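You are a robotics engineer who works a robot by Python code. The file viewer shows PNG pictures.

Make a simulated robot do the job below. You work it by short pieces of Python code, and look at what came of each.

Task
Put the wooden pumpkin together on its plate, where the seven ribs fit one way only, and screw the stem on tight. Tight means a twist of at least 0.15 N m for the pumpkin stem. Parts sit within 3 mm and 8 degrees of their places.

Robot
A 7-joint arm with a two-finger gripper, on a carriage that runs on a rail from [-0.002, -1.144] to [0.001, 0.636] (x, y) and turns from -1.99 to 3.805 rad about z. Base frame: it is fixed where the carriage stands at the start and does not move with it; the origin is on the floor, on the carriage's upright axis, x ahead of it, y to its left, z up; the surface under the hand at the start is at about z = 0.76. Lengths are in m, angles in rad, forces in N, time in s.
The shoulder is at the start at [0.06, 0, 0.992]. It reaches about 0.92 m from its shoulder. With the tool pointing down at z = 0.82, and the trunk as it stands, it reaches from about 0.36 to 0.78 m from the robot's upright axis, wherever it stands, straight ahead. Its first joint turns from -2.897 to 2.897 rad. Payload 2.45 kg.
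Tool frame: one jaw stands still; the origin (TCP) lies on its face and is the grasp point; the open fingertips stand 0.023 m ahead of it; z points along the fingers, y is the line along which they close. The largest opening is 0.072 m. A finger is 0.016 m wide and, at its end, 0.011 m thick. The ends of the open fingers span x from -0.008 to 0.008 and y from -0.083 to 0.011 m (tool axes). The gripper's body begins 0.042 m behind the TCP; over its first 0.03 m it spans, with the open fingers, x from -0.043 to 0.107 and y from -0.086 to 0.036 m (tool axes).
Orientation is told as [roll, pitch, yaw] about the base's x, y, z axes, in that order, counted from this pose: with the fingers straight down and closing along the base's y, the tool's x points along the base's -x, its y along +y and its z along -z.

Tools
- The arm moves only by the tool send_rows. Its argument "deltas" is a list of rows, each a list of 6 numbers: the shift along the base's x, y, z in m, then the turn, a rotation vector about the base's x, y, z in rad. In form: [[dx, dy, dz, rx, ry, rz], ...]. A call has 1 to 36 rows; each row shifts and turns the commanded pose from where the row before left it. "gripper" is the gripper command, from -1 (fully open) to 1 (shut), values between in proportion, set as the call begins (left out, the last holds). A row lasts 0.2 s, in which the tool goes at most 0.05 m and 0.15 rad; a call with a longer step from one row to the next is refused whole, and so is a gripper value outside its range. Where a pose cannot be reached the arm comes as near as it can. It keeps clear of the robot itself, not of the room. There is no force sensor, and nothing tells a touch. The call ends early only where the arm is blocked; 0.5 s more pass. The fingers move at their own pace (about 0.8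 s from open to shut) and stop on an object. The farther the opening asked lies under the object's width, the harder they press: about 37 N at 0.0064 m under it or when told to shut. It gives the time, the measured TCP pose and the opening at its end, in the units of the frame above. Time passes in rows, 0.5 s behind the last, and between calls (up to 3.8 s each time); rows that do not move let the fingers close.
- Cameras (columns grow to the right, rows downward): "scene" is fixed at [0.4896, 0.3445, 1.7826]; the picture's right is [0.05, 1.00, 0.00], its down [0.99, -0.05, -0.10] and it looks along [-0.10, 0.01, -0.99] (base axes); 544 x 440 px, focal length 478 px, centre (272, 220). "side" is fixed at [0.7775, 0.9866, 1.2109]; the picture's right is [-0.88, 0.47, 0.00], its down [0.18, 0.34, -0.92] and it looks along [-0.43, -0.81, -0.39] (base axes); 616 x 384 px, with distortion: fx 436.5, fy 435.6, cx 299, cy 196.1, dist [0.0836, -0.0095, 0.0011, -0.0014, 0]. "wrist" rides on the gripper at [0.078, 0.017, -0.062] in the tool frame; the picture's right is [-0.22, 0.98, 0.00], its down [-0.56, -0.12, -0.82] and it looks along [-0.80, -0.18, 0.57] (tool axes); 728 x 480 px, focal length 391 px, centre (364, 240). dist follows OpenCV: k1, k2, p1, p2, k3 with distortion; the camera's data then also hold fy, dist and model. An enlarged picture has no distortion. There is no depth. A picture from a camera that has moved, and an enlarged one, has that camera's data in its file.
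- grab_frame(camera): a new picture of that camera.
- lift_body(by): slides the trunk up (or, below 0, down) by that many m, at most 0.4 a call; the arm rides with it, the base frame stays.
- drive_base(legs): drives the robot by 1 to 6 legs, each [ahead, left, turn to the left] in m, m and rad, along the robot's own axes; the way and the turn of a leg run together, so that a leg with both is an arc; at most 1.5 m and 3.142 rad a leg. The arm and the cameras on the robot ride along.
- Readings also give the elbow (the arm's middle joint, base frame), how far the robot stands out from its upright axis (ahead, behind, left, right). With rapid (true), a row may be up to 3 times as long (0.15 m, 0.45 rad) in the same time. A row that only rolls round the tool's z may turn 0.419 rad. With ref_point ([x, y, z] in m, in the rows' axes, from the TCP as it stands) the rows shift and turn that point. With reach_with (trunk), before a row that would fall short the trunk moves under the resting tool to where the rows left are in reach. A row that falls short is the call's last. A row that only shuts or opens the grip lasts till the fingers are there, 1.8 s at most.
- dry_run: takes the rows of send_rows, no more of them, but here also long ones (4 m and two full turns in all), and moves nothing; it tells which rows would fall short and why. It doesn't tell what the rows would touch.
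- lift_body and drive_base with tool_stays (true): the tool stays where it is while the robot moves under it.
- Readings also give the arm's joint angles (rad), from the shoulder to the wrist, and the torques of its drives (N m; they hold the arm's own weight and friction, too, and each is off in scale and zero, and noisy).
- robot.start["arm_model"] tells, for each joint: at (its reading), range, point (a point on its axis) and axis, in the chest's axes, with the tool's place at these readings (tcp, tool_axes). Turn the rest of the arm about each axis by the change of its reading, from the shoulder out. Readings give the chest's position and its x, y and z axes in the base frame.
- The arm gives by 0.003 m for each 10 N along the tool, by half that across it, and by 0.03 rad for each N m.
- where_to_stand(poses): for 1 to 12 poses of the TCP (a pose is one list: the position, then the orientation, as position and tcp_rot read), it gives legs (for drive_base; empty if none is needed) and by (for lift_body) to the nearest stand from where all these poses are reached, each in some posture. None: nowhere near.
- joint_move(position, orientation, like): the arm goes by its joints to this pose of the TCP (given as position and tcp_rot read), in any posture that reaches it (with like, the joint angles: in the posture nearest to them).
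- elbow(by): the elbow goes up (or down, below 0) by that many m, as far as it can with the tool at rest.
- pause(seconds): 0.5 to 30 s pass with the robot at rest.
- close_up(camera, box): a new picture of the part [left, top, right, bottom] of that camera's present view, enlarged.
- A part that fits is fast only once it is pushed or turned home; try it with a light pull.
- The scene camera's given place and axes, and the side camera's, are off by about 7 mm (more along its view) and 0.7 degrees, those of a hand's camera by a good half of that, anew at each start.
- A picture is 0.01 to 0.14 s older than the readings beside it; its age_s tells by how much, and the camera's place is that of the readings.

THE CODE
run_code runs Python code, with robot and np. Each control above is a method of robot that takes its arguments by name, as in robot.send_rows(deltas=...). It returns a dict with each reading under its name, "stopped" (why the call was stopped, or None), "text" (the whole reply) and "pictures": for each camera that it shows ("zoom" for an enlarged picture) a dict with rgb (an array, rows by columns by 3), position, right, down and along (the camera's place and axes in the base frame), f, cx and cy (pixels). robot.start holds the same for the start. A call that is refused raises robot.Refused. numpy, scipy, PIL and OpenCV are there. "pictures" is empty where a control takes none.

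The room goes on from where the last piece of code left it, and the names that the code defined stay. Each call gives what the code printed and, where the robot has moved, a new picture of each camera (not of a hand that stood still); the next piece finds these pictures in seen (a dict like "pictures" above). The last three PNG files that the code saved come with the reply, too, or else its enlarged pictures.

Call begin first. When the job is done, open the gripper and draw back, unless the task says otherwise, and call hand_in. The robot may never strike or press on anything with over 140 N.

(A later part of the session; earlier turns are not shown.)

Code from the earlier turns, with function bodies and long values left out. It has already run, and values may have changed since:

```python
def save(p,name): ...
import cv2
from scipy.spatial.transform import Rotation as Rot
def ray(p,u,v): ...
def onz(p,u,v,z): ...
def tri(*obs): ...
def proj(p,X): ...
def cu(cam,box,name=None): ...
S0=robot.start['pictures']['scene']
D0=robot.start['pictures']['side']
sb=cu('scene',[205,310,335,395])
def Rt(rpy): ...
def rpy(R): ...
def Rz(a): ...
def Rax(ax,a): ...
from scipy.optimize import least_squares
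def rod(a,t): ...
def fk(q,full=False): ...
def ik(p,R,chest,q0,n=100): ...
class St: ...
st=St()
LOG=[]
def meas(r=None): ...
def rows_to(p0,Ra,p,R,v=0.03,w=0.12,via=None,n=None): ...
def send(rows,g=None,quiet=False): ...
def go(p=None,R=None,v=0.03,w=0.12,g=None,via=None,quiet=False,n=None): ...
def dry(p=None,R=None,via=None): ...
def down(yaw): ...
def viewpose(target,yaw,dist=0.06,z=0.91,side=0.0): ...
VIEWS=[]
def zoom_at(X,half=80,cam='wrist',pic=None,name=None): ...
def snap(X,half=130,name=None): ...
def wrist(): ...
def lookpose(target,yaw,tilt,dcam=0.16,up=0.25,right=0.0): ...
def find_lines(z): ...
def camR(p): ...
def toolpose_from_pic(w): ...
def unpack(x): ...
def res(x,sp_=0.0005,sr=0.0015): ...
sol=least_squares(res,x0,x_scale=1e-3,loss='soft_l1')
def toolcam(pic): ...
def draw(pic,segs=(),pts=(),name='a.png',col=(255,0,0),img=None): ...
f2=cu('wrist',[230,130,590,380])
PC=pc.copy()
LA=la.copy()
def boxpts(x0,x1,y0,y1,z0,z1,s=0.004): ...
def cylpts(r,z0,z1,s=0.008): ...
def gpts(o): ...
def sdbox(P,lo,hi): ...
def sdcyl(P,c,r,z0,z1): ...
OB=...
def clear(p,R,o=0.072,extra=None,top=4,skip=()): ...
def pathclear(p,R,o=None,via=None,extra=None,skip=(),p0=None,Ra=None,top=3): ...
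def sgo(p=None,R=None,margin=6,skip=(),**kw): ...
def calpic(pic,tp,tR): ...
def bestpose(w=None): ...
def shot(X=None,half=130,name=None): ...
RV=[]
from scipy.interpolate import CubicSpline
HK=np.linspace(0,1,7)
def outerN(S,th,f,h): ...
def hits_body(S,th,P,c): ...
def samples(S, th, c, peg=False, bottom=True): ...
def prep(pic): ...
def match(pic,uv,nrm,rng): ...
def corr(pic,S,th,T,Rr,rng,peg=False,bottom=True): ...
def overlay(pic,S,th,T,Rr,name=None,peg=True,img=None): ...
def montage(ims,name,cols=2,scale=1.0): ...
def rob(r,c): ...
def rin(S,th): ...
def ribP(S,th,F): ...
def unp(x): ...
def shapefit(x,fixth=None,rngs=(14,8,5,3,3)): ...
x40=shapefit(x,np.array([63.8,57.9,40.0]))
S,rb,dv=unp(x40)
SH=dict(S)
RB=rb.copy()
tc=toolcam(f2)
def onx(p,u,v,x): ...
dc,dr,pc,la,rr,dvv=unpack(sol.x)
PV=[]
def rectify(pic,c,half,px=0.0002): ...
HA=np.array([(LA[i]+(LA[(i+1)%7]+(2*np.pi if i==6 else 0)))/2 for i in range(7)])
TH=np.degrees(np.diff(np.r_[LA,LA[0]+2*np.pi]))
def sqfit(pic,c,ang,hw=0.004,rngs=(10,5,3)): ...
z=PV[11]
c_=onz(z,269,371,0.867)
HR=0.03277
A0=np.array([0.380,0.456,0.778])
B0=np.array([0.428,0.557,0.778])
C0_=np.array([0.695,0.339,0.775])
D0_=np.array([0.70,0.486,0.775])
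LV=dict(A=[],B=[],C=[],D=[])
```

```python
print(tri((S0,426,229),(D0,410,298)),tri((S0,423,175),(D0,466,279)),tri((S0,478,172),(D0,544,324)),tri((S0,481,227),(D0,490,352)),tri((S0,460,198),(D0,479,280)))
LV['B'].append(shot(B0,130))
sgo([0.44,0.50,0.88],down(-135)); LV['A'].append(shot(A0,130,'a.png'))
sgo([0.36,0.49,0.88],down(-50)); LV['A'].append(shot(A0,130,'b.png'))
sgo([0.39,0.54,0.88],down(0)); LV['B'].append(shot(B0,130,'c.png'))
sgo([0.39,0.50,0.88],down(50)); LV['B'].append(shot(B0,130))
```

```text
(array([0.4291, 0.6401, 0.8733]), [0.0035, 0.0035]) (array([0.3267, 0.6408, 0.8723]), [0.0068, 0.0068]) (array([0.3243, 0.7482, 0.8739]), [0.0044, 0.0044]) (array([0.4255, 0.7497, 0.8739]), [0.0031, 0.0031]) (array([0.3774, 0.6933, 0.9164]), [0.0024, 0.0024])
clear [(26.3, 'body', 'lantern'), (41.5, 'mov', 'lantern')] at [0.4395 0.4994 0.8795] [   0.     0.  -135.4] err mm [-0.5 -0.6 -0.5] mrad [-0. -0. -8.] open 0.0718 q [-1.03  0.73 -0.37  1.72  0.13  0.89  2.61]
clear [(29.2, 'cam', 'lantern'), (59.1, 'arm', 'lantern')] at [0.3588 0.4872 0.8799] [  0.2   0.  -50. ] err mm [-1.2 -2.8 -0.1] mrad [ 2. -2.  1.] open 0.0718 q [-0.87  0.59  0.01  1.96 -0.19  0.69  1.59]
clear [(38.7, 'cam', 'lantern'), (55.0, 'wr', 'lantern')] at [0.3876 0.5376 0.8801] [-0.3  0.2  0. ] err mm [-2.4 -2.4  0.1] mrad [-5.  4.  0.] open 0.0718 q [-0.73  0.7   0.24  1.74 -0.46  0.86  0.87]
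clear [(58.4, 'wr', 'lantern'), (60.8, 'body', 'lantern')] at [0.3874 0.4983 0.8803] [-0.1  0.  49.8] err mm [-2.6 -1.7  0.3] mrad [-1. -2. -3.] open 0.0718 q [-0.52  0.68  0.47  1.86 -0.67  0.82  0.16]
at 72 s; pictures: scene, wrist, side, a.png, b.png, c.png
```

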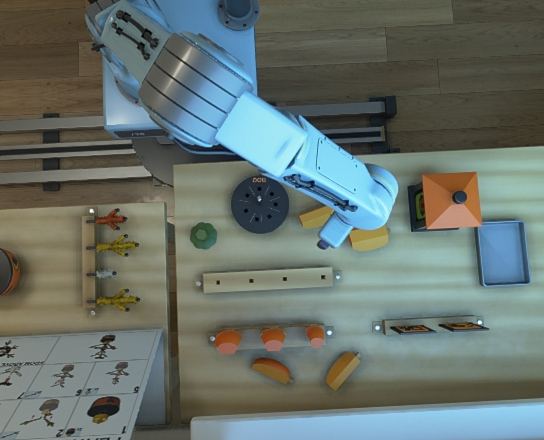

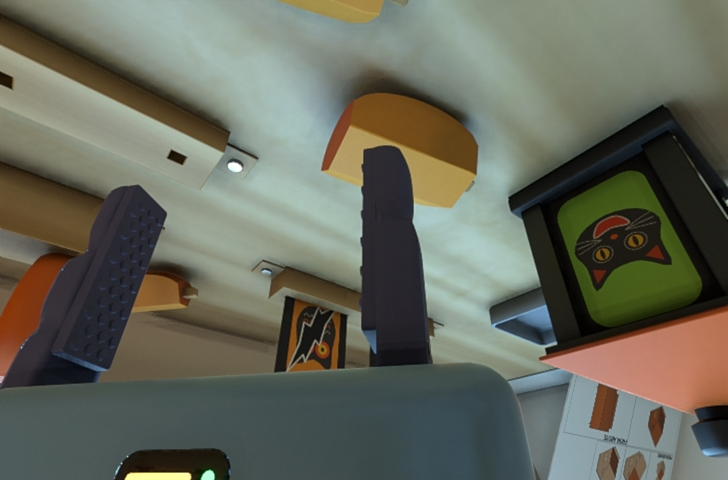

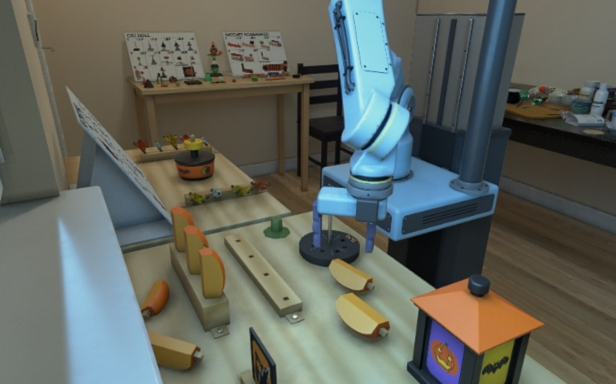

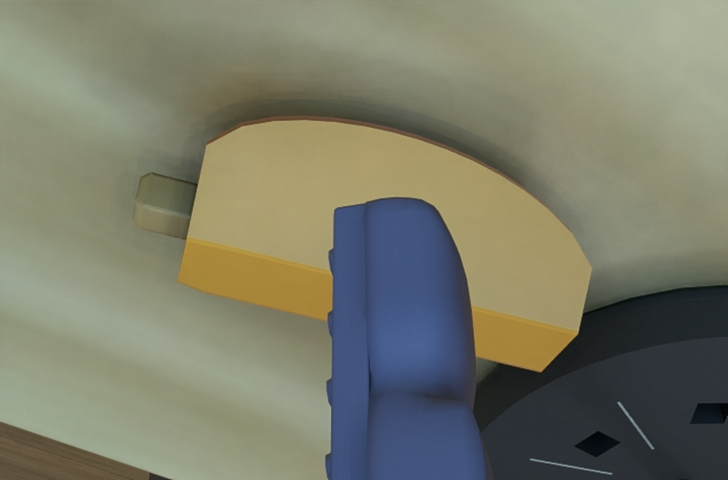

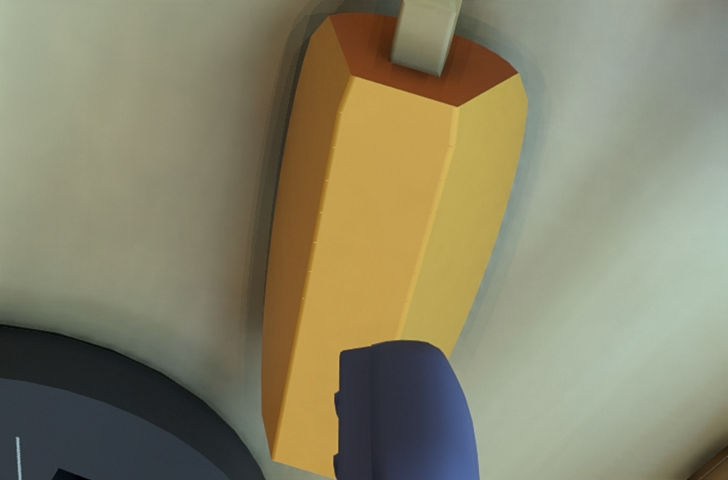

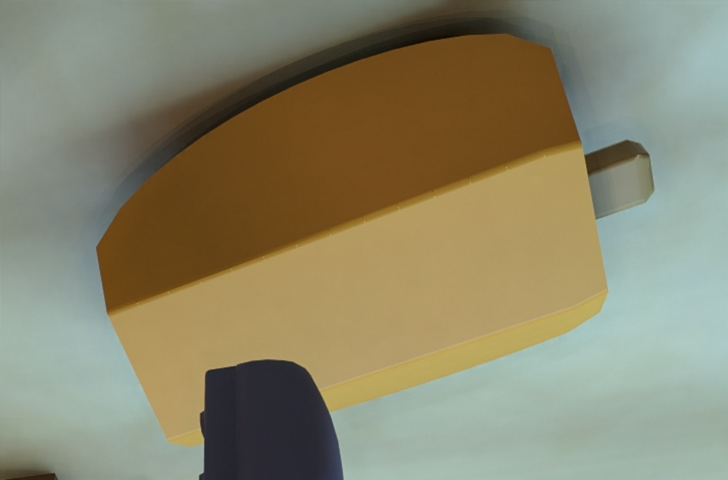

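```python
OB['lantern']=lambda P:np.minimum(sdbox(P,[0.32,0.643,0.75],[0.432,0.76,0.885]),sdbox(P,[0.35,0.675,0.75],[0.402,0.725,0.925]))
R13=CubicSpline(HK,SH['R'])(np.linspace(0,1,13)); HK=np.linspace(0,1,13); SH['R']=R13; SH['gb']=0.0008; SH['zb']=1/12; SH['pu']=HR; SH['pl']=0.011
def ribP(S,th,F):
    f,h,s=F[:,0],F[:,1],F[:,2]; a=np.radians(th)/2; g=S['g']+S['gb']*np.maximum(0,1-h/S['zb']); ai=a-g/S['r0']
    I=np.c_[S['r0']*np.cos(ai),S['r0']*np.sin(ai)*f,h*S['H']]
    r=np.interp(h,HK,S['R'])*(1-S['k']*f*f); ph=f*(a-g/r)
    O=np.c_[r*np.cos(ph),r*np.sin(ph),h*S['H']]
    P=I*(1-s[:,None])+O*s[:,None]
    m=F[:,3]==1
    if m.any(): P[m]=np.c_[S['pu']+S['pw']*F[m,0],S['pw']*F[m,1],-S['pl']*F[m,2]]
    return P
def outerN(S,th,f,h):
    F=np.c_[f,h,np.ones(len(f)),np.zeros(len(f))]; P=ribP(S,th,F); Fa=F.copy();Fb=F.copy(); Fa[:,1]=np.minimum(1,h+0.04);Fb[:,1]=np.maximum(0,h-0.04)
    n=np.cross(ribP(S,th,F+[1e-3,0,0,0])-P,ribP(S,th,Fa)-ribP(S,th,Fb)); return P,n/np.linalg.norm(n,axis=1)[:,None]
def initfit(obs,th,T,Rr):
    def f(x):
        R_=Rot.from_rotvec(x[3:]).as_matrix()@Rr
        return np.concatenate([proj(p,ribP(SH,th,np.array([list(F)+[0]],float))@R_.T+x[:3])[0]-np.array(uv) for p,F,uv in obs])
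    so=least_squares(f,np.r_[T,0,0,0],x_scale=[1e-3]*3+[0.02]*3); print('init rms',np.sqrt(np.mean(so.fun**2)).round(1))
    return so.x[:3],Rot.from_rotvec(so.x[3:]).as_matrix()@Rr
def posefit(pics,th,T,Rr,rngs=(14,8,5,3,3),freeth=False,peg=True,sdv=0.0006,prior=None,verbose=True,bottom=True):
    n=len(pics); x=np.r_[np.zeros(6),th,np.zeros(3*n)]; c0=np.array([0.037,0,0.038]); Tc=T+Rr@c0
    def pose(x): R_=Rot.from_rotvec(x[3:6]).as_matrix()@Rr; return Tc+x[:3]-R_@c0,R_
    for rng in rngs:
        T_,R_=pose(x); C=[corr(p,SH,x[6],T_+x[7+3*i:10+3*i],R_,rng,peg,bottom) for i,p in enumerate(pics)]
        def f(x):
            T_,R_=pose(x); o=[np.sum((proj(p,ribP(SH,x[6],C[i][0])@R_.T+T_+x[7+3*i:10+3*i])-C[i][1])*C[i][2],1) for i,p in enumerate(pics)]
            return np.r_[rob(np.concatenate(o),max(1,rng/4))/max(1.5,rng/4),x[7:]/sdv,(x[6]-th)/(10 if freeth else 0.001),prior(T_,R_) if prior else []]
        so=least_squares(f,x,x_scale='jac',max_nfev=12); x=so.x
    T_,R_=pose(x); N=sum(len(c[0]) for c in C)
    if verbose: print('fit th %.1f'%x[6],'n',N,'med px %.2f'%(np.median(np.abs(so.fun[:N]))*1.5),'inl %.2f'%np.mean(np.abs(so.fun[:N])<0.7),'dv',(x[7:]*1e3).round(1))
    return T_,R_,x[6],x[7:].reshape(-1,3)
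def frame(u,z): 
    z=np.array(z,float);z/=np.linalg.norm(z);u=np.array(u,float);u=u-z*(u@z);u/=np.linalg.norm(u); return np.c_[u,np.cross(z,u),z]
Ra=frame([0,0,-1],[0.3,-1,0]); print(Ra)
a0,a1,a2=LV['A']
# with u down and z towards -y, +t points to -x
print(Ra[:,1])
sx=1 if Ra[0,1]>0 else -1
TA,RA=initfit([(a0,(sx,0,0),(264,134)),(a0,(-sx,0,0),(181,160)),(a0,(sx,0,1),(335,43)),(a1,(sx,0,0),(188,239)),(a1,(sx,1,0),(578,335)),(a1,(sx,1,1),(591,269)),(a1,(-sx,1,0),(541,372)),(a2,(-sx,0,0),(352,75)),(a2,(sx,0,0),(457,107)),(a2,(-sx,1,0),(273,460))],46,A0-Ra@[0.037,0,0.038],Ra)
TA,RA,thA,dvA=posefit(LV['A'],46,TA,RA,freeth=True,peg=False); print(TA,RA)
b0,b1,b2,b3=LV['B']
TB,RB_=initfit([(b0,(sx,0,0),(196,42)),(b0,(-sx,0,0),(98,141)),(b0,(sx,1,0),(592,436)),(b0,(sx,1,1),(641,370)),(b2,(-sx,0,0),(581,143)),(b2,(sx,0,0),(607,291)),(b2,(-sx,1,0),(108,315)),(b2,(-sx,1,1),(97,248)),(b2,(-sx,0,1),(552,48))],72,B0-Ra@[0.037,0,0.038],Ra)
TB,RB_,thB,dvB=posefit(LV['B'],72,TB,RB_,freeth=True,peg=False); print(TB,RB_)
montage([overlay(p,SH,thA,TA+d,RA) for p,d in zip(LV['A'],dvA)]+[overlay(LV['B'][2],SH,thB,TB+dvB[2],RB_)],'a.png')
E=np.array([l[2]-l[0] for l in LOG])*1e3; print(np.c_[np.array([l[0] for l in LOG]),E].round(2))
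```

```text
[[ 0.      0.9578  0.2873]
 [ 0.      0.2873 -0.9578]
 [-1.      0.      0.    ]]
[0.9578 0.2873 0.    ]
init rms 2.6
fit th 47.7 n 291 med px 0.56 inl 0.81 dv [ 0.1 -0.1  0.1  0.9 -0.2  0.2 -1.   0.3 -0.2]
[0.3641 0.4907 0.814 ] [[ 0.2222  0.9291  0.2955]
 [-0.0059  0.3043 -0.9526]
 [-0.975   0.2099  0.0731]]
init rms 3.5
fit th 71.9 n 423 med px 0.48 inl 0.82 dv [ 1.3  0.6 -0.2  1.5  0.8  0.2 -1.7  0.   0.2 -1.1 -1.4 -0.1]
[0.4156 0.592  0.8146] [[ 0.253   0.9525  0.1697]
 [-0.0136  0.1789 -0.9838]
 [-0.9674  0.2466  0.0583]]
[[ 0.48  0.25  1.   -1.8  -0.2  -0.7 ]
 [ 0.35  0.27  0.93 -1.2   0.1   0.  ]
 [ 0.35  0.28  0.91 -0.3  -0.9  -0.4 ]
 [ 0.41  0.24  0.91 -0.8  -0.1  -0.6 ]
 [ 0.39  0.29  0.91  0.04 -0.34  0.  ]
 [ 0.42  0.37  0.91 -0.8   1.4  -0.3 ]
 [ 0.4   0.32  0.91 -0.7  -1.2   0.9 ]
 [ 0.37  0.28  0.92  0.1  -1.22  0.4 ]
 [ 0.32  0.29  0.91 -0.14  0.26  0.2 ]
 [ 0.33  0.32  0.93 -1.1   1.2   0.  ]
 [ 0.32  0.35  0.91 -0.72  0.32  0.  ]
 [ 0.35  0.37  0.91 -0.2  -1.2   0.9 ]
 [ 0.4   0.39  0.91 -0.5   0.7   0.7 ]
 [ 0.38  0.37  0.91 -0.78  0.34 -0.6 ]
 [ 0.36  0.32  0.89 -0.   -0.09  0.53]
 [ 0.36  0.32  0.93 -1.5  -0.29 -0.17]
 [ 0.42  0.33  0.95 -0.8  -1.3   0.7 ]
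 [ 0.6   0.31  0.94 -0.8   0.2   0.  ]
 [ 0.64  0.29  0.93  0.5   0.1   0.1 ]
 [ 0.66  0.27  0.94 -1.   -0.8   0.3 ]
 [ 0.61  0.38  0.94 -1.6   0.5  -1.1 ]
 [ 0.66  0.36  0.94 -2.8  -1.7   0.6 ]
 [ 0.61  0.47  0.94 -0.8   0.1  -1.1 ]
 [ 0.66  0.44  0.94 -0.9  -0.5   0.3 ]
 [ 0.6   0.4   0.94 -1.2  -1.7  -0.1 ]
 [ 0.66  0.43  0.93 -1.   -2.3   1.7 ]
 [ 0.66  0.38  0.94  0.4   0.    0.5 ]
 [ 0.68  0.39  0.94 -1.5  -2.6   0.3 ]
 [ 0.64  0.5   0.94 -1.5  -1.2  -0.1 ]
 [ 0.48  0.5   0.93 -1.8  -3.9  -0.8 ]
 [ 0.4   0.5   0.86 -1.4  -1.8  -0.8 ]
 [ 0.45  0.56  0.87 -0.7  -1.9  -0.2 ]
 [ 0.47  0.56  0.89 -1.4  -2.8  -0.5 ]
 [ 0.44  0.5   0.88 -0.5  -0.6  -0.5 ]
 [ 0.36  0.49  0.88 -1.2  -2.8  -0.1 ]
 [ 0.39  0.54  0.88 -2.4  -2.4   0.1 ]
 [ 0.39  0.5   0.88 -2.6  -1.7   0.3 ]]
at 72 s; pictures: a.png
```

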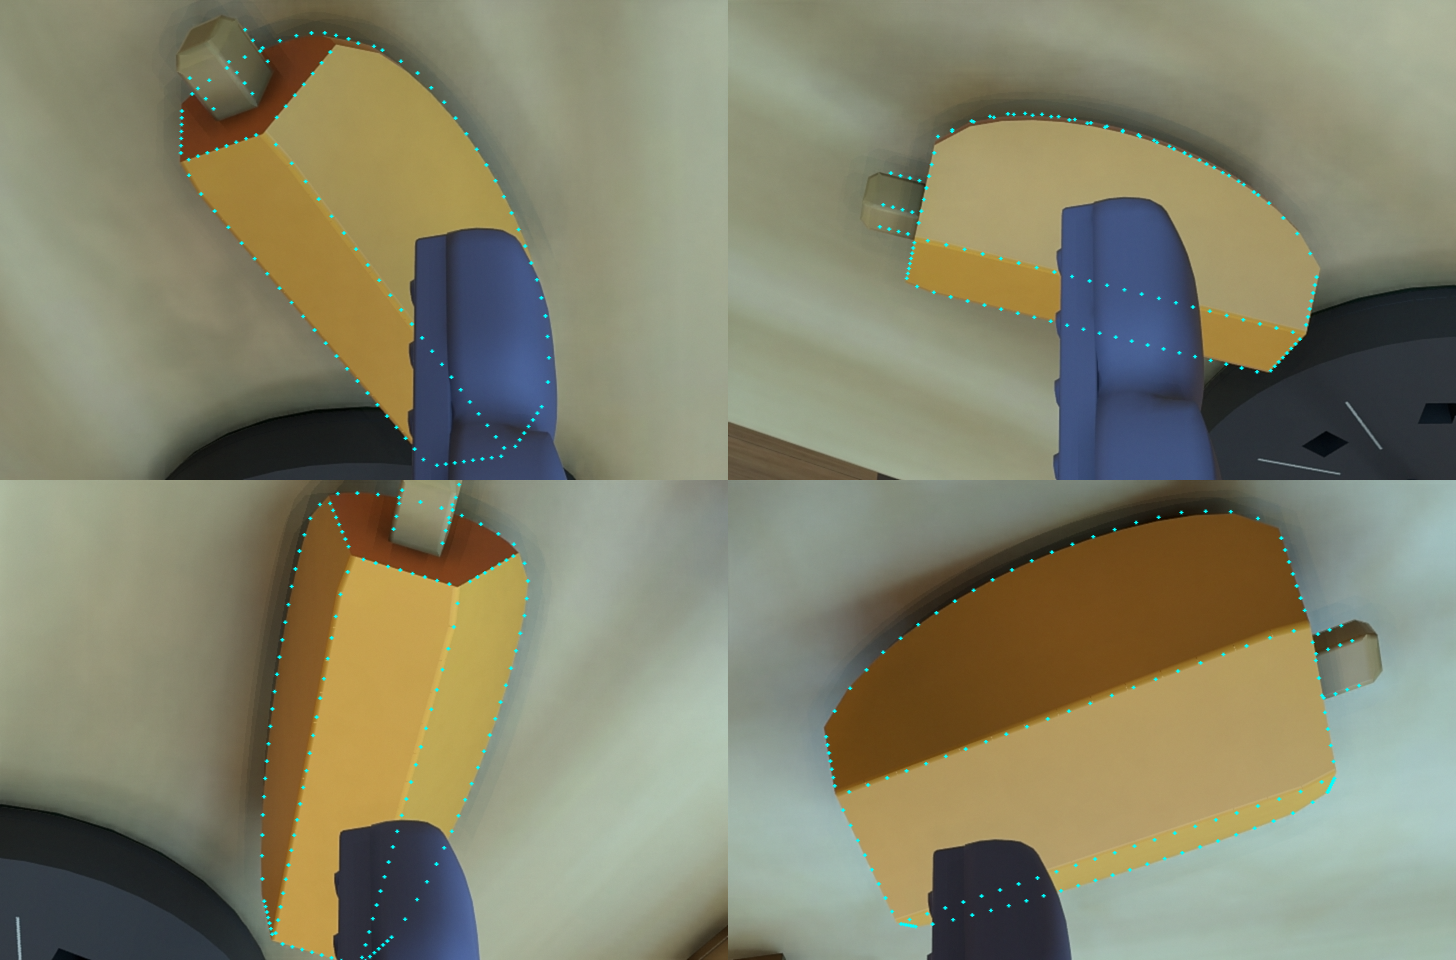

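```python
RIBS=dict(r1=dict(th=63.75,T=RB[0,:3].copy(),R=Rot.from_rotvec(RB[0,3:6]).as_matrix()@Rz(180),pics=RV[0:3]),r2=dict(th=57.9,T=RB[1,:3].copy(),R=Rot.from_rotvec(RB[1,3:6]).as_matrix()@Rz(180),pics=RV[3:5]),r3=dict(th=40.0,T=RB[2,:3].copy(),R=Rot.from_rotvec(RB[2,3:6]).as_matrix()@Rz(180),pics=RV[5:8]),
 A=dict(th=47.85,T=TA,R=RA,pics=LV['A']),B=dict(th=72.35,T=TB,R=RB_,pics=LV['B']))
names=list(RIBS); its=[(n,p) for n in names for p in RIBS[n]['pics']]
keys=['g','H','k','r0','gb','pu','pw']
def unp2(x):
    S=dict(SH); 
    for i,k in enumerate(keys): S[k]=x[i]
    S['R']=x[7:20]; ps=x[20:50].reshape(5,6); return S,{n:(RIBS[n]['T']+ps[i,:3],Rot.from_rotvec(ps[i,3:]).as_matrix()@RIBS[n]['R']) for i,n in enumerate(names)},x[50:53],x[53:].reshape(-1,3)
x=np.r_[[SH[k] for k in keys],SH['R'],np.zeros(33+3*len(its))]
for rng in(8,6,4,3):
    S,ps,dm,dv=unp2(x); C=[corr(p,S,RIBS[n]['th'],ps[n][0]+dv[i]-p['tR']@dm,ps[n][1],rng,peg=n in'AB') for i,(n,p) in enumerate(its)]
    def f(x):
        S,ps,dm,dv=unp2(x); o=[np.sum((proj(p,ribP(S,RIBS[n]['th'],C[i][0])@ps[n][1].T+ps[n][0]+dv[i]-p['tR']@dm)-C[i][1])*C[i][2],1) for i,(n,p) in enumerate(its)]
        return np.r_[rob(np.concatenate(o),max(1,rng/4))/1.5,dv.ravel()/0.0006,dm/0.001]
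    so=least_squares(f,x,x_scale='jac',max_nfev=8); x=so.x
S,ps,dm,dv=unp2(x); print({k:np.round(v,5) for k,v in S.items()}); print('mount',dm*1e3); print((dv*1e3).round(1).tolist())
for n in names: print(n,ps[n][0],ps[n][1][:,0],ps[n][1][:,2])
montage([overlay(p,S,RIBS[n]['th'],ps[n][0]+dv[i]-p['tR']@dm,ps[n][1]) for i,(n,p) in enumerate(its) if i in(8,9,10,13)],'a.png')
```

```text
{'rin': np.float64(0.02), 'g': np.float64(0.00055), 'H': np.float64(0.0777), 'k': np.float64(0.08623), 'R': array([0.0447, 0.0501, 0.053 , 0.0547, 0.0558, 0.0563, 0.0562, 0.0556, 0.0545, 0.0527, 0.0502, 0.0464, 0.0397]), 'pu': np.float64(0.03289), 'pw': np.float64(0.00398), 'pl': np.float64(0.011), 'r0': np.float64(0.02295), 'gb': np.float64(0.00095), 'zb': np.float64(0.08333)}
mount [ 0.3031 -0.0702  0.0084]
[[-0.2, -0.0, 0.1], [0.2, 0.2, -0.2], [0.1, -0.2, 0.1], [-0.2, -0.1, -0.1], [0.2, 0.1, 0.1], [-0.3, 0.2, 0.1], [0.3, 0.1, -0.2], [-0.0, -0.4, 0.1], [0.4, 0.0, 0.6], [-0.1, -0.3, -0.6], [-0.3, 0.3, -0.1], [0.0, -0.3, -0.2], [-0.3, -0.1, -0.2], [-0.0, 0.2, 0.2], [0.3, 0.3, 0.2]]
r1 [0.659  0.2607 0.8058] [-0.9999  0.0102 -0.0001] [-0.      0.0024  1.    ]
r2 [0.6592 0.3454 0.8061] [-0.9999  0.0116  0.0007] [0.0007 0.0025 1.    ]
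r3 [0.6592 0.4255 0.8058] [-1.      0.0085  0.    ] [0.     0.0014 1.    ]
A [0.3634 0.4903 0.8136] [ 0.2202  0.0042 -0.9755] [ 0.2949 -0.9535  0.0625]
B [0.4152 0.5924 0.8124] [ 0.2555 -0.0123 -0.9667] [ 0.1691 -0.9839  0.0572]
at 72 s; pictures: a.png
```

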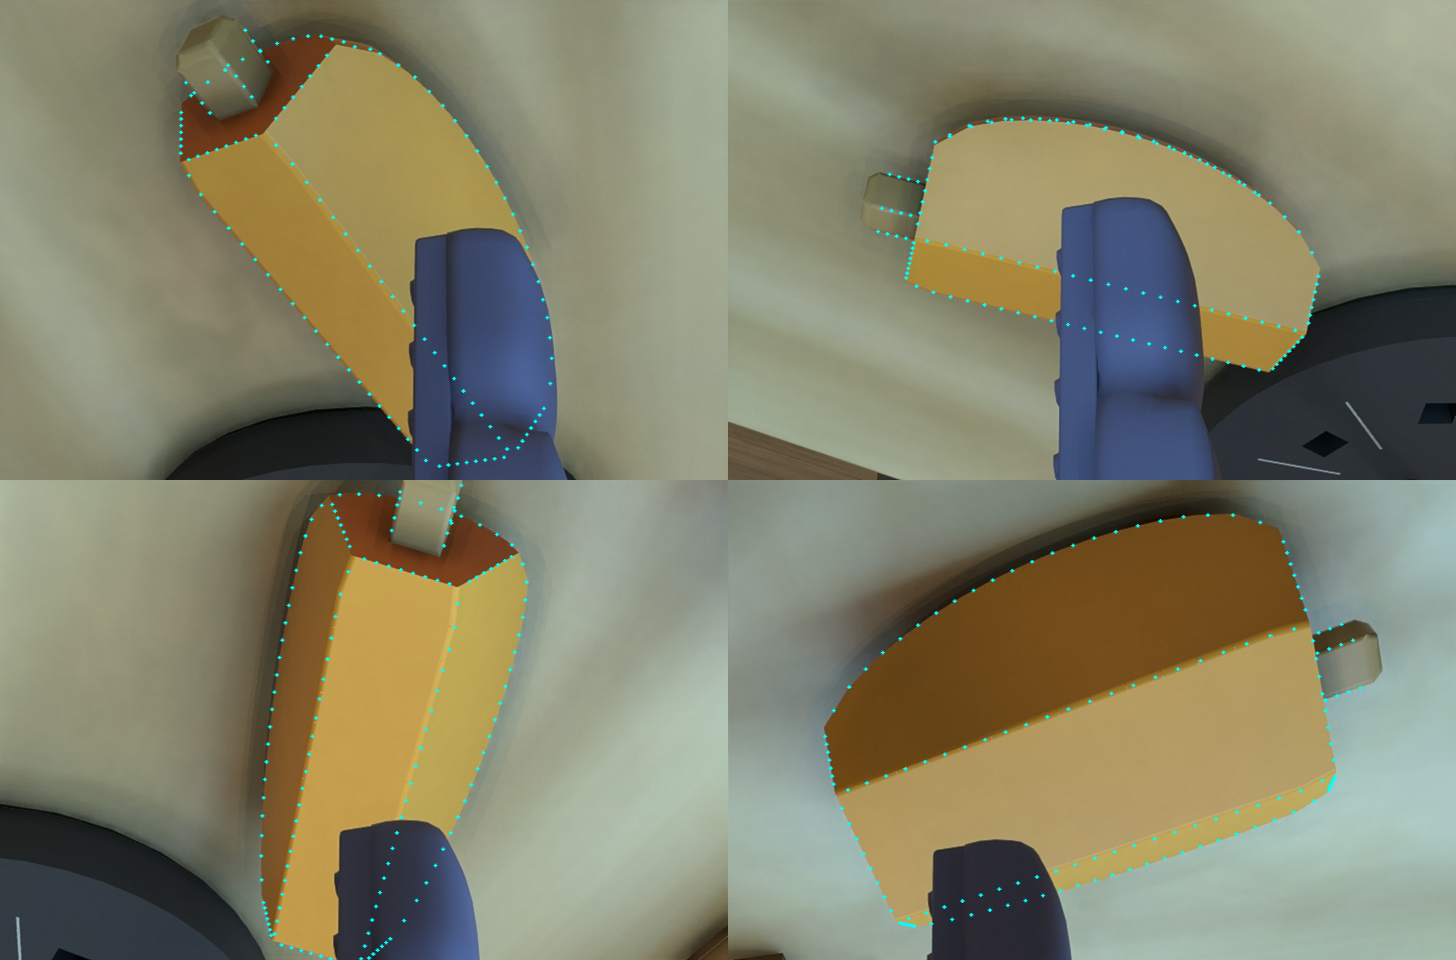

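```python
SH=dict(S); SH['pu']=0.0328; SH['pl']=0.012
for n in names: RIBS[n]['T'],RIBS[n]['R']=ps[n]
def cloud(th,peg=True):
    f,h=np.meshgrid(np.linspace(-1,1,9),np.linspace(0,1,25)); F=np.vstack([np.c_[f.ravel(),h.ravel(),np.full(f.size,s),np.zeros(f.size)] for s in(0,0.33,0.66,1)])
    if peg: F=np.vstack([F,[[a,b,s,1] for a in(-1,1) for b in(-1,1) for s in(0.3,0.6,1)]])
    return ribP(SH,th,F)
for n in'AB': print(n,'lowest',(cloud(RIBS[n]['th'])@RIBS[n]['R'].T+RIBS[n]['T'])[:,2].min())
# plate rim radius
an=np.linspace(0,2*np.pi,90,endpoint=False); rs=[]
for z in PV:
    prep(z); keep=z['mask']; z['mask']=np.zeros_like(keep)
    P=PC+0.0612*np.c_[np.cos(an),np.sin(an),0*an]; uv=proj(z,P); t=proj(z,P+1e-4*np.c_[-np.sin(an),np.cos(an),0*an])-uv; t/=np.linalg.norm(t,axis=1)[:,None]
    m,ok=match(z,uv,np.c_[-t[:,1],t[:,0]],10); z['mask']=keep
    ok&=((z['position']-PC)[:2]@np.c_[np.cos(an),np.sin(an)].T)<0.04
    rs.append(np.median([np.linalg.norm(onz(z,*u,PC[2])-PC) for u in m[ok]]))
print(np.array(rs)); PR=float(np.median(rs))
# C and D from the scene picture + hand views
sC=sb; sD=None
montage([np.asarray(p['rgb']).astype(np.uint8) for p in LV['C']+LV['D']],'a.png')
```

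```text
A lowest 0.7601161438418231
B lowest 0.758657060541315
[0.0615 0.0613 0.0614 0.0614 0.0614 0.0615 0.0614 0.0614 0.0614 0.0613 0.0614 0.0615]
at 72 s; pictures: a.png
```

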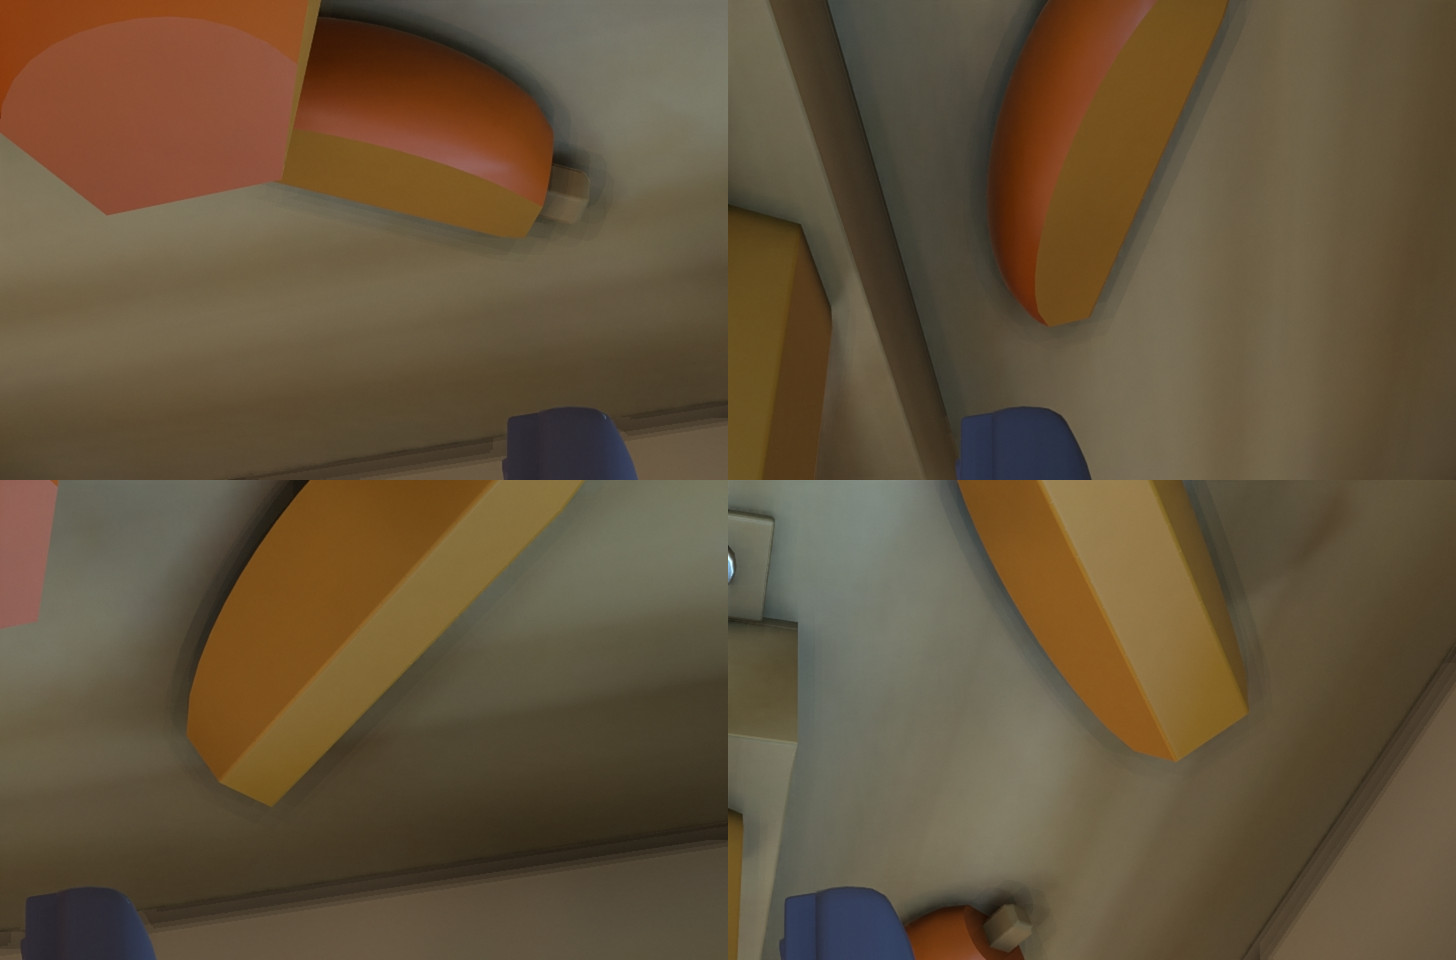

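```python
def gcmd(o): return float(np.clip(1-2*o/0.072,-1,1))
def radial_tool(T,Rr,th,depth=0.025,gap=0.0):
    R=np.c_[-Rr[:,1],-Rr[:,0],-Rr[:,2]]; return T+Rr@np.array([rin(SH,th)-gap,0,SH['H']-depth]),R
def upright(Rr): return Rz(np.degrees(np.arctan2(Rr[1,0],Rr[0,0])))
def ribsd(T,Rr,th):
    from scipy.spatial import ConvexHull
    eq=ConvexHull(cloud(th,False)@Rr.T+T).equations; eq=np.unique(eq.round(4),axis=0); c=T+Rr@[0.037,0,0.038]
    def f(P):
        d=np.linalg.norm(P-c,axis=1)-0.055; m=d<0.025
        if m.any(): d[m]=(P[m]@eq[:,:3].T+eq[:,3]).max(1)
        return d
    return f
for n in names: OB[n]=ribsd(RIBS[n]['T'],RIBS[n]['R'],RIBS[n]['th'])
def recentre(k=0.5):
    e=np.mean([l[2]-l[0] for l in LOG[-8:]],0); return e
sgo([0.48,0.42,0.94],down(-20),quiet=True)
n='r2'; rb_=RIBS[n]; p,R=radial_tool(rb_['T'],upright(rb_['R']),rb_['th'],gap=0.002)
sgo(p+[0,0,0.07],R)
z=shot(rb_['T']+rb_['R']@[0.037,0,0.04],150)
T_,R_,_,d_=posefit([z],rb_['th'],rb_['T'],rb_['R'],peg=False,sdv=1e-5,prior=lambda T,R:np.r_[(T[2]-rb_['T'][2])/0.0006,R[:2,2]/0.003])
print('shift',(T_-rb_['T'])*1e3,Rot.from_matrix(R_@rb_['R'].T).as_rotvec(), 'tp-cmd',(z['tp']-st.p)*1e3); overlay(z,SH,rb_['th'],T_,R_,'a.png',peg=False);
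```

```text
clear [(22.0, 'fix', 'r2'), (26.4, 'mov', 'r2')] at [0.6388 0.3419 0.9297] [  0.1  -0.1 -90.9] err mm [-2.1 -3.8  0.9] mrad [-1. -2. -5.] open 0.0718 q [-0.43  0.82 -0.13  1.3  -0.23  1.22  1.54]
fit th 57.9 n 95 med px 0.22 inl 0.92 dv [-0. -0.  0.]
shift [0.4517 1.9232 0.3487] [ 0.0028 -0.0006  0.0056] tp-cmd [-0.9749 -1.7136  0.322 ]
at 77 s; pictures: scene, wrist, side, a.png
```

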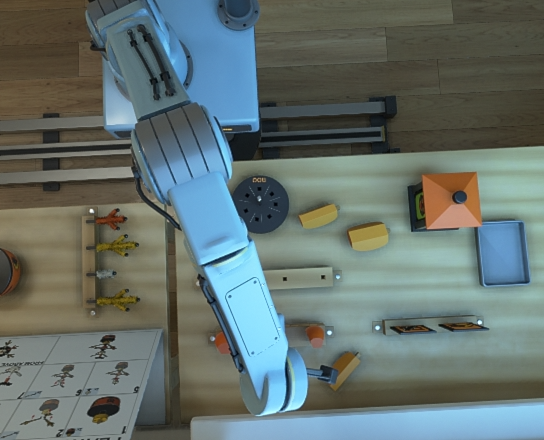

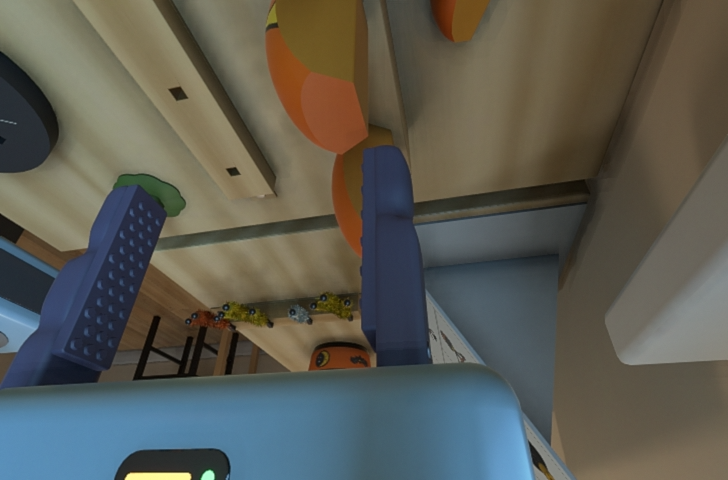

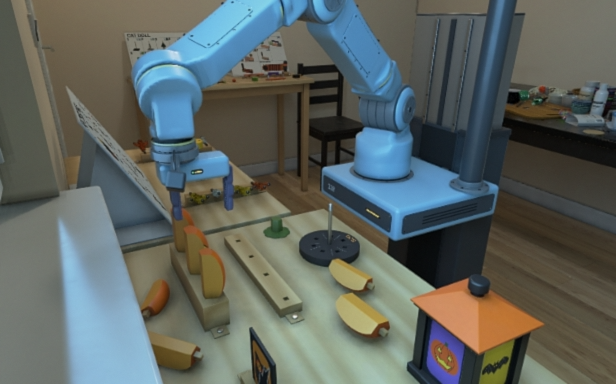

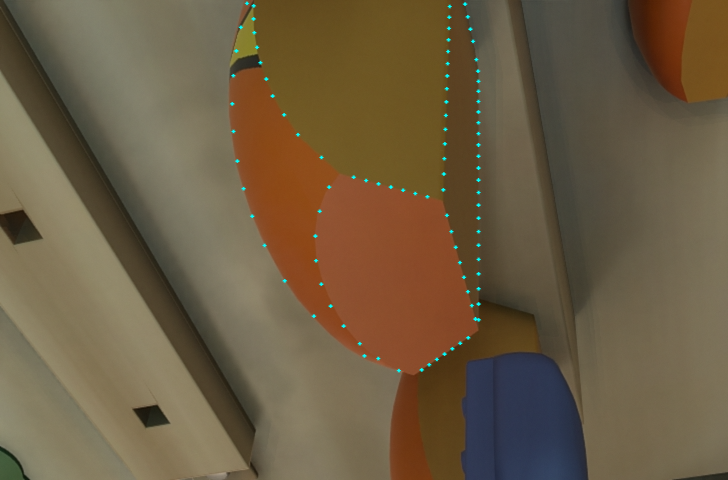

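```python
print(st.last['text'])
r=robot.pause(seconds=1.0); print(r['text'])
ch=np.array(r['chest position']); 
for l in LOG[::3]+LOG[-1:]:
    pf,Rf=fk(l[4]); print(l[0], ((l[2]-pf)*1e3).round(1), ((l[0]-pf)*1e3).round(1))
```

```text
time_s: 77.5
position: [0.6388, 0.3419, 0.9297]
tcp_rot: [0.002, -0.001, -1.587]
opening: 0.0718
joint angles: [-0.431, 0.815, -0.127, 1.295, -0.23, 1.218, 1.539]
joint torques: [0.32, -26.63, -0.58, -7.35, -0.07, 0.07, 0.04]
elbow: [0.3535, 0.2541, 1.2412]
joints allow a turn about the tool's z of: [2.967, -5.061]
trunk travel left (down, up): [-0.475, 0.115]
robot x, y, heading: [-0.0, 0.1261, 0.0]
stands out: [0.693, 0.228, 0.723, 1.477]
chest position: [-0.0002, 0.1241, 0.991]
chest axes: [[1.0, 0.0, 0.0003], [0.0, 1.0, 0.0], [-0.0003, 0.0, 1.0]]
time_s: 78.5
position: [0.6395, 0.3421, 0.9296]
tcp_rot: [0.004, -0.003, -1.584]
opening: 0.0718
joint angles: [-0.431, 0.815, -0.127, 1.295, -0.23, 1.218, 1.538]
joint torques: [0.01, -27.03, -0.27, -6.83, 0.01, -0.04, 0.04]
elbow: [0.3536, 0.254, 1.2403]
trunk travel left (down, up): [-0.475, 0.115]
robot x, y, heading: [-0.0, 0.1261, 0.0]
stands out: [0.693, 0.228, 0.723, 1.477]
chest position: [0.0001, 0.1241, 0.991]
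chest axes: [[1.0, 0.0, 0.0], [0.0, 1.0, 0.0], [0.0, 0.0, 1.0]]
[0.48 0.25 1.  ] [  0.1 123.3 993. ] [  1.9 123.5 993.7]
[0.4124 0.2445 0.91  ] [ -0.1 124.6 991.5] [  0.7 124.7 992.1]
[0.4024 0.3245 0.91  ] [ -0.1 123.  993. ] [  0.6 124.2 992.1]
[0.3324 0.3245 0.93  ] [ -1.  123.9 991.5] [  0.1 122.7 991.5]
[0.4024 0.3945 0.91  ] [ -0.4 123.8 992.6] [  0.1 123.1 991.9]
[0.3628 0.3168 0.9328] [  0.5 122.6 992.6] [  2.  122.9 992.7]
[0.645 0.29  0.93 ] [  1.6 124.8 991.1] [  1.1 124.7 991. ]
[0.66 0.36 0.94] [ -1.  122.1 991.5] [  1.8 123.8 990.9]
[0.6  0.4  0.94] [  0.2 123.4 992.3] [  1.4 125.1 992.4]
[0.68  0.39  0.935] [ -0.1 122.5 991.8] [  1.4 125.1 991.5]
[0.4  0.5  0.86] [ -0.5 124.4 992.4] [  0.9 126.2 993.2]
[0.44 0.5  0.88] [  0.2 124.5 990.9] [  0.7 125.1 991.4]
[0.39 0.5  0.88] [ -0.3 124.9 991.5] [  2.3 126.6 991.2]
[0.6409 0.3457 0.9288] [ -0.6 123.1 992.3] [  1.5 126.9 991.4]
at 78 s; pictures: scene, wrist, side
```

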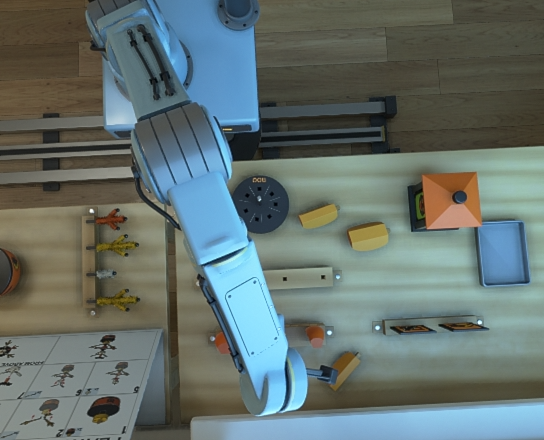

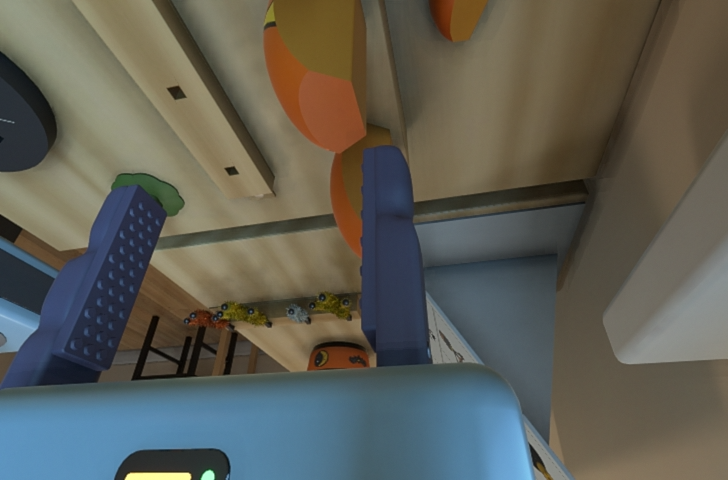

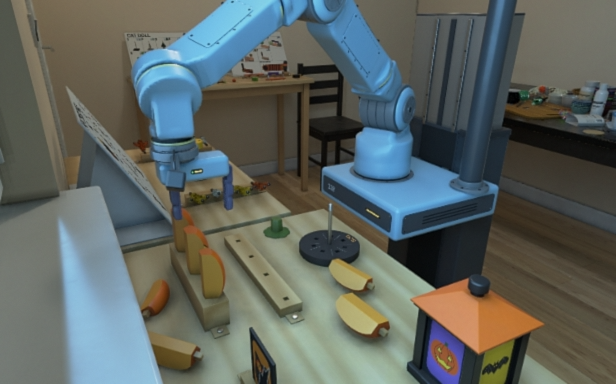

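```python
st.K=0.4; st.choff=np.array([0.0,-0.0004,0.0006])
def fkpos(r): return np.array(r['chest position'])+np.array(r['chest axes']).T@(fk(r['joint angles'])[0]+st.choff)
def send(rows,g=None,quiet=False):
    for i in range(0,len(rows),36):
        kw={}
        if g is not None: kw['gripper']=float(g); st.g=g
        r=robot.send_rows(deltas=rows[i:i+36],**kw); st.last=r
        for w in rows[i:i+36]:
            st.p=st.p+np.array(w[:3]); st.R=Rot.from_rotvec(w[3:]).as_matrix()@st.R
        mp,mR=meas(); mp=0.5*(mp+fkpos(r))
        ep=mp-st.p; er=Rot.from_matrix(mR@st.R.T).as_rotvec()
        LOG.append((st.p.copy(),st.R.copy(),mp,mR,r['joint angles'],r['joint torques']))
        if not quiet or r['stopped']: print('at',mp,np.degrees(r['tcp_rot']).round(1),'err mm',(ep*1e3).round(1),'mrad',(er*1e3).round(0),'open',r['opening'],'q',np.round(r['joint angles'],2))
        if r['stopped']:
            print('STOPPED',r['text']); st.p,st.R=mp,mR
            raise RuntimeError('stopped')
        st.p=st.p+st.K*ep
    return r
def bestpose(w=None):
    mp,mR=meas(); ps=[mp,fkpos(st.last)]; Rs=[mR,Rot.from_matrix(np.array(st.last['chest axes']).T@fk(st.last['joint angles'])[1]).as_matrix()]
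    if w is not None:
        a,b=toolpose_from_pic(w); ps.append(a); Rs.append(b)
    p=np.mean(ps,0)
    if st.K>0: p=0.6*p+0.4*st.p
    return p,Rot.from_matrix(Rs).mean().as_matrix()
def settle(t=0.5):
    st.last=robot.pause(seconds=t); return st.last
def rel(dp=(0,0,0),dr=(0,0,0),n=1,g=None,quiet=False):
    return send([list(map(float,np.r_[np.array(dp)/n,np.array(dr)/n]))]*n,g,quiet)
def grip(g,quiet=False):
    return send([[0.]*6],g,quiet)
def look_rib(n,name=None,half=170,rngs=(20,12,8,5,3),stand=True):
    settle(); b=RIBS[n]; z=shot(b['T']+b['R']@[0.037,0,0.04],half)
    pr=(lambda T,R:np.r_[(T[2]-b['T'][2])/0.0006,R[:2,2]/0.004]) if stand else None
    T_,R_,_,_=posefit([z],b['th'],b['T'],b['R'],rngs=rngs,peg=not stand,sdv=1e-5,prior=pr)
    if name: overlay(z,SH,b['th'],T_,R_,name,peg=not stand)
    return z,T_,R_
def goal_delta(z,p,R):
    return p-z['tp'],Rot.from_matrix(R@z['tR'].T).as_rotvec()
st.last=r; st.p=0.5*(meas()[0]+fkpos(r))
z,T_,R_=look_rib('r2'); p,R=radial_tool(T_,upright(R_),57.9,gap=0.002); dp,dr_=goal_delta(z,p+[0,0,0.035],R); print(dp*1e3,dr_*1e3)
rel(dp,dr_*[0,0,1],n=3,g=gcmd(0.056))
z,T_,R_=look_rib('r2','a.png'); p,R=radial_tool(T_,upright(R_),57.9,gap=0.0015); dp,dr_=goal_delta(z,p,R); print(dp*1e3,dr_*1e3,(T_-RIBS['r2']['T'])*1e3)
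rel(dp,dr_*[0,0,1],n=4)
z,T_,R_=look_rib('r2','b.png'); p,R=radial_tool(T_,upright(R_),57.9,gap=0.0); dp,dr_=goal_delta(z,p,R); print(dp*1e3,dr_*1e3,(T_-RIBS['r2']['T'])*1e3)
```

```text
fit th 57.9 n 93 med px 0.16 inl 0.94 dv [ 0. -0.  0.]
[  0.8957   3.7596 -35.3343] [1.9684 2.2715 6.9866]
at [0.6402 0.3465 0.894 ] [  0.2  -0.1 -90.4] err mm [-0.2  0.4  0.1] mrad [-2. -3. -2.] open 0.0559 q [-0.44  0.86 -0.12  1.31 -0.2   1.14  1.56]
fit th 57.9 n 112 med px 0.27 inl 0.88 dv [ 0.  0. -0.]
[ -0.657   -0.9696 -35.2046] [ 1.8301  2.2145 -2.1633] [-0.8875 -0.273  -0.1452]
at [0.639  0.3458 0.8585] [  0.2  -0.1 -90.4] err mm [-0.6  0.6 -0.3] mrad [-2. -3.  1.] open 0.0559 q [-0.43  0.91 -0.12  1.34 -0.17  1.05  1.58]
fit th 57.9 n 77 med px 0.34 inl 0.84 dv [ 0.  0. -0.]
[-0.7331  0.2192 -0.4867] [ 1.8709  2.8763 -5.3653] [-0.3276 -0.2513 -0.6948]
at 82 s; pictures: scene, wrist, side, a.png, b.png
```

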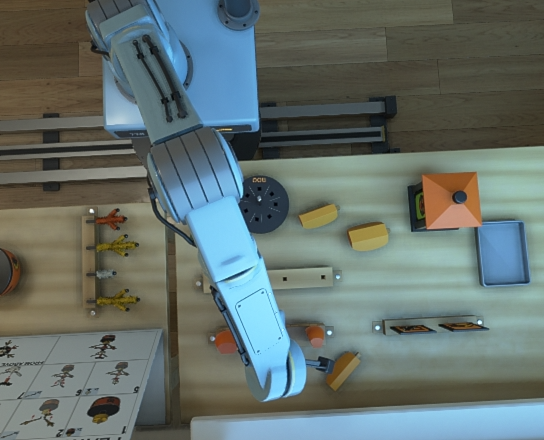

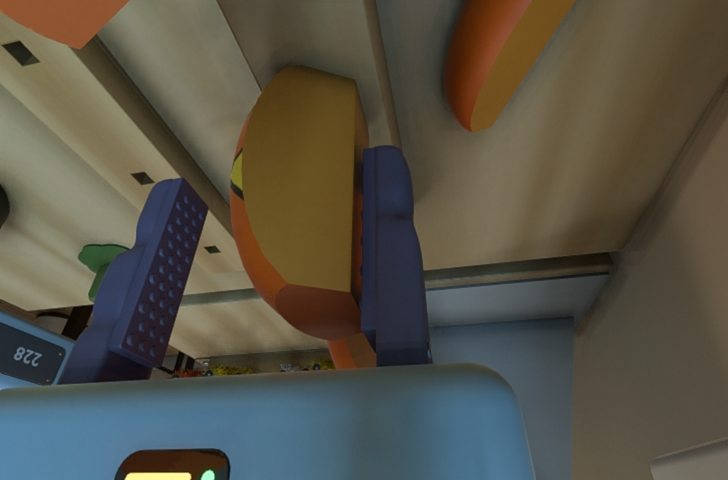

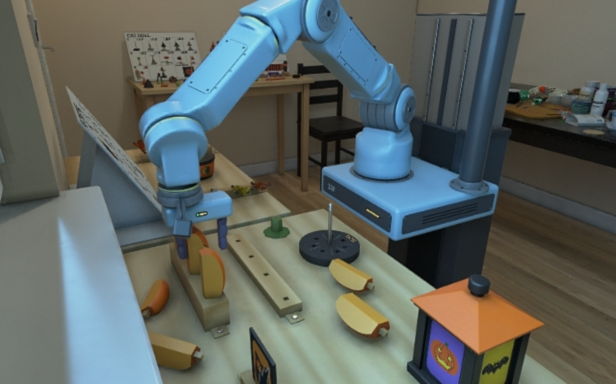

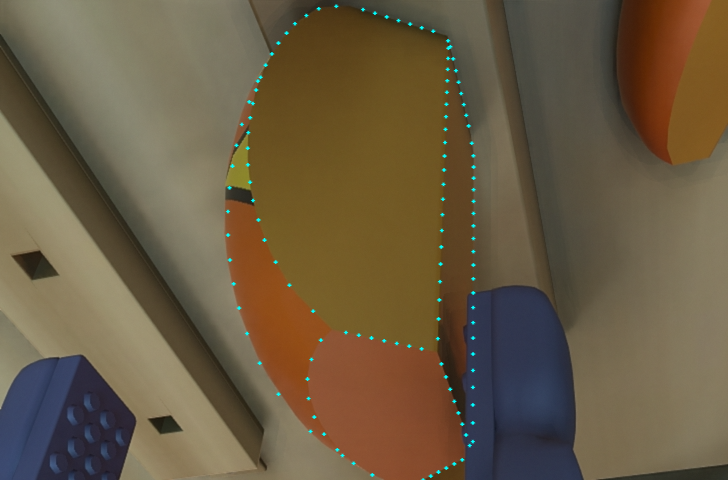

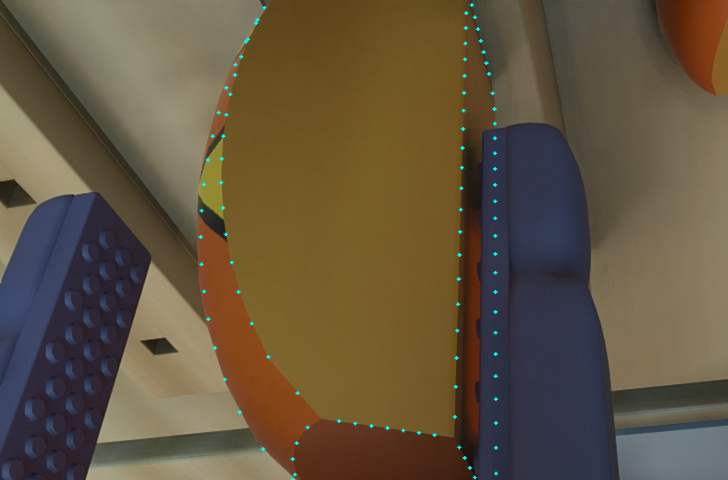

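```python
rel(dp*[1,1,0]); st.K=0
grip(1); print(st.last['joint torques'])
def inhand(n,T0,R0_,name=None,half=250,rngs=(12,8,5,3,3),peg=True,prior=None):
    b=RIBS[n]; w=toolcam(wrist()); z=toolcam(zoom_at(T0+R0_@[0.037,0,0.04],half,pic=w))
    T_,R_,_,_=posefit([z],b['th'],T0,R0_,rngs=rngs,peg=peg,sdv=1e-5,prior=prior)
    if name: overlay(z,SH,b['th'],T_,R_,name,peg=peg)
    return T_,R_
def radial_nom(th,depth=0.025):
    R=np.array([[0,-1,0],[-1,0,0],[0,0,-1.]]); return -R@np.array([rin(SH,th),0,SH['H']-depth]),R
Tn,Rn=radial_nom(57.9); Th,Rh=inhand('r2',Tn,Rn,peg=False); print((Th-Tn)*1e3,Rot.from_matrix(Rh@Rn.T).as_rotvec()*1e3)
rel([0,0,0.006],n=2); print(st.last['joint torques'])
rel([0,0,0.012],n=2); print(st.last['joint torques']); st.K=0.4
rel([0,0,0.02],n=2); print(st.last['joint torques'])
Th,Rh=inhand('r2',Th,Rh,'a.png'); print((Th-Tn)*1e3,Rot.from_matrix(Rh@Rn.T).as_rotvec()*1e3,'peg tip',(Th+Rh@[SH['pu'],0,-0.012])*1e3,(Tn+Rn@[SH['pu'],0,-0.012])*1e3)
```

```text
at [0.6378 0.345  0.858 ] [  0.2  -0.1 -90.4] err mm [-0.9 -0.7 -0.6] mrad [-2. -3.  1.] open 0.0559 q [-0.43  0.91 -0.12  1.35 -0.16  1.05  1.58]
at [0.6375 0.345  0.8579] [  0.2  -0.1 -90.4] err mm [-0.8 -0.4 -0.5] mrad [-2. -3.  1.] open 0.0347 q [-0.43  0.91 -0.12  1.35 -0.16  1.05  1.58]
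[0.19, -27.23, -0.54, -7.01, -0.07, -0.05, 0.01]
fit th 57.9 n 95 med px 0.20 inl 0.93 dv [-0. -0. -0.]
[0.1418 0.7534 0.5981] [-2.1208  1.7775 -1.6532]
at [0.6383 0.3454 0.8642] [ -0.2  -0.1 -90.2] err mm [ 0.  -0.  -0.2] mrad [-2.  4.  3.] open 0.0347 q [-0.43  0.9  -0.12  1.34 -0.17  1.07  1.57]
[0.59, -28.87, -0.81, -7.79, -0.04, -0.65, 0.11]
at [0.639  0.3457 0.8762] [  0.2  -0.2 -90.3] err mm [ 0.7  0.3 -0.2] mrad [-3. -3.  2.] open 0.0347 q [-0.44  0.88 -0.12  1.33 -0.18  1.09  1.57]
[0.35, -26.99, -0.76, -6.87, -0.07, -0.01, 0.04]
at [0.6379 0.3446 0.8978] [  0.1  -0.2 -90.3] err mm [-0.5 -0.8  1.4] mrad [-3. -1.  2.] open 0.0347 q [-0.44  0.85 -0.13  1.32 -0.19  1.14  1.55]
[-0.5, -27.0, -0.76, -6.92, 0.05, -0.14, 0.16]
fit th 57.9 n 93 med px 0.25 inl 0.90 dv [0. 0. 0.]
[0.0501 0.7288 0.5924] [-1.9694  1.3235  0.2982] peg tip [  0.0758 -11.7017  65.3569] [  0.     -12.4542  64.6999]
at 86 s; pictures: scene, wrist, side, a.png
```

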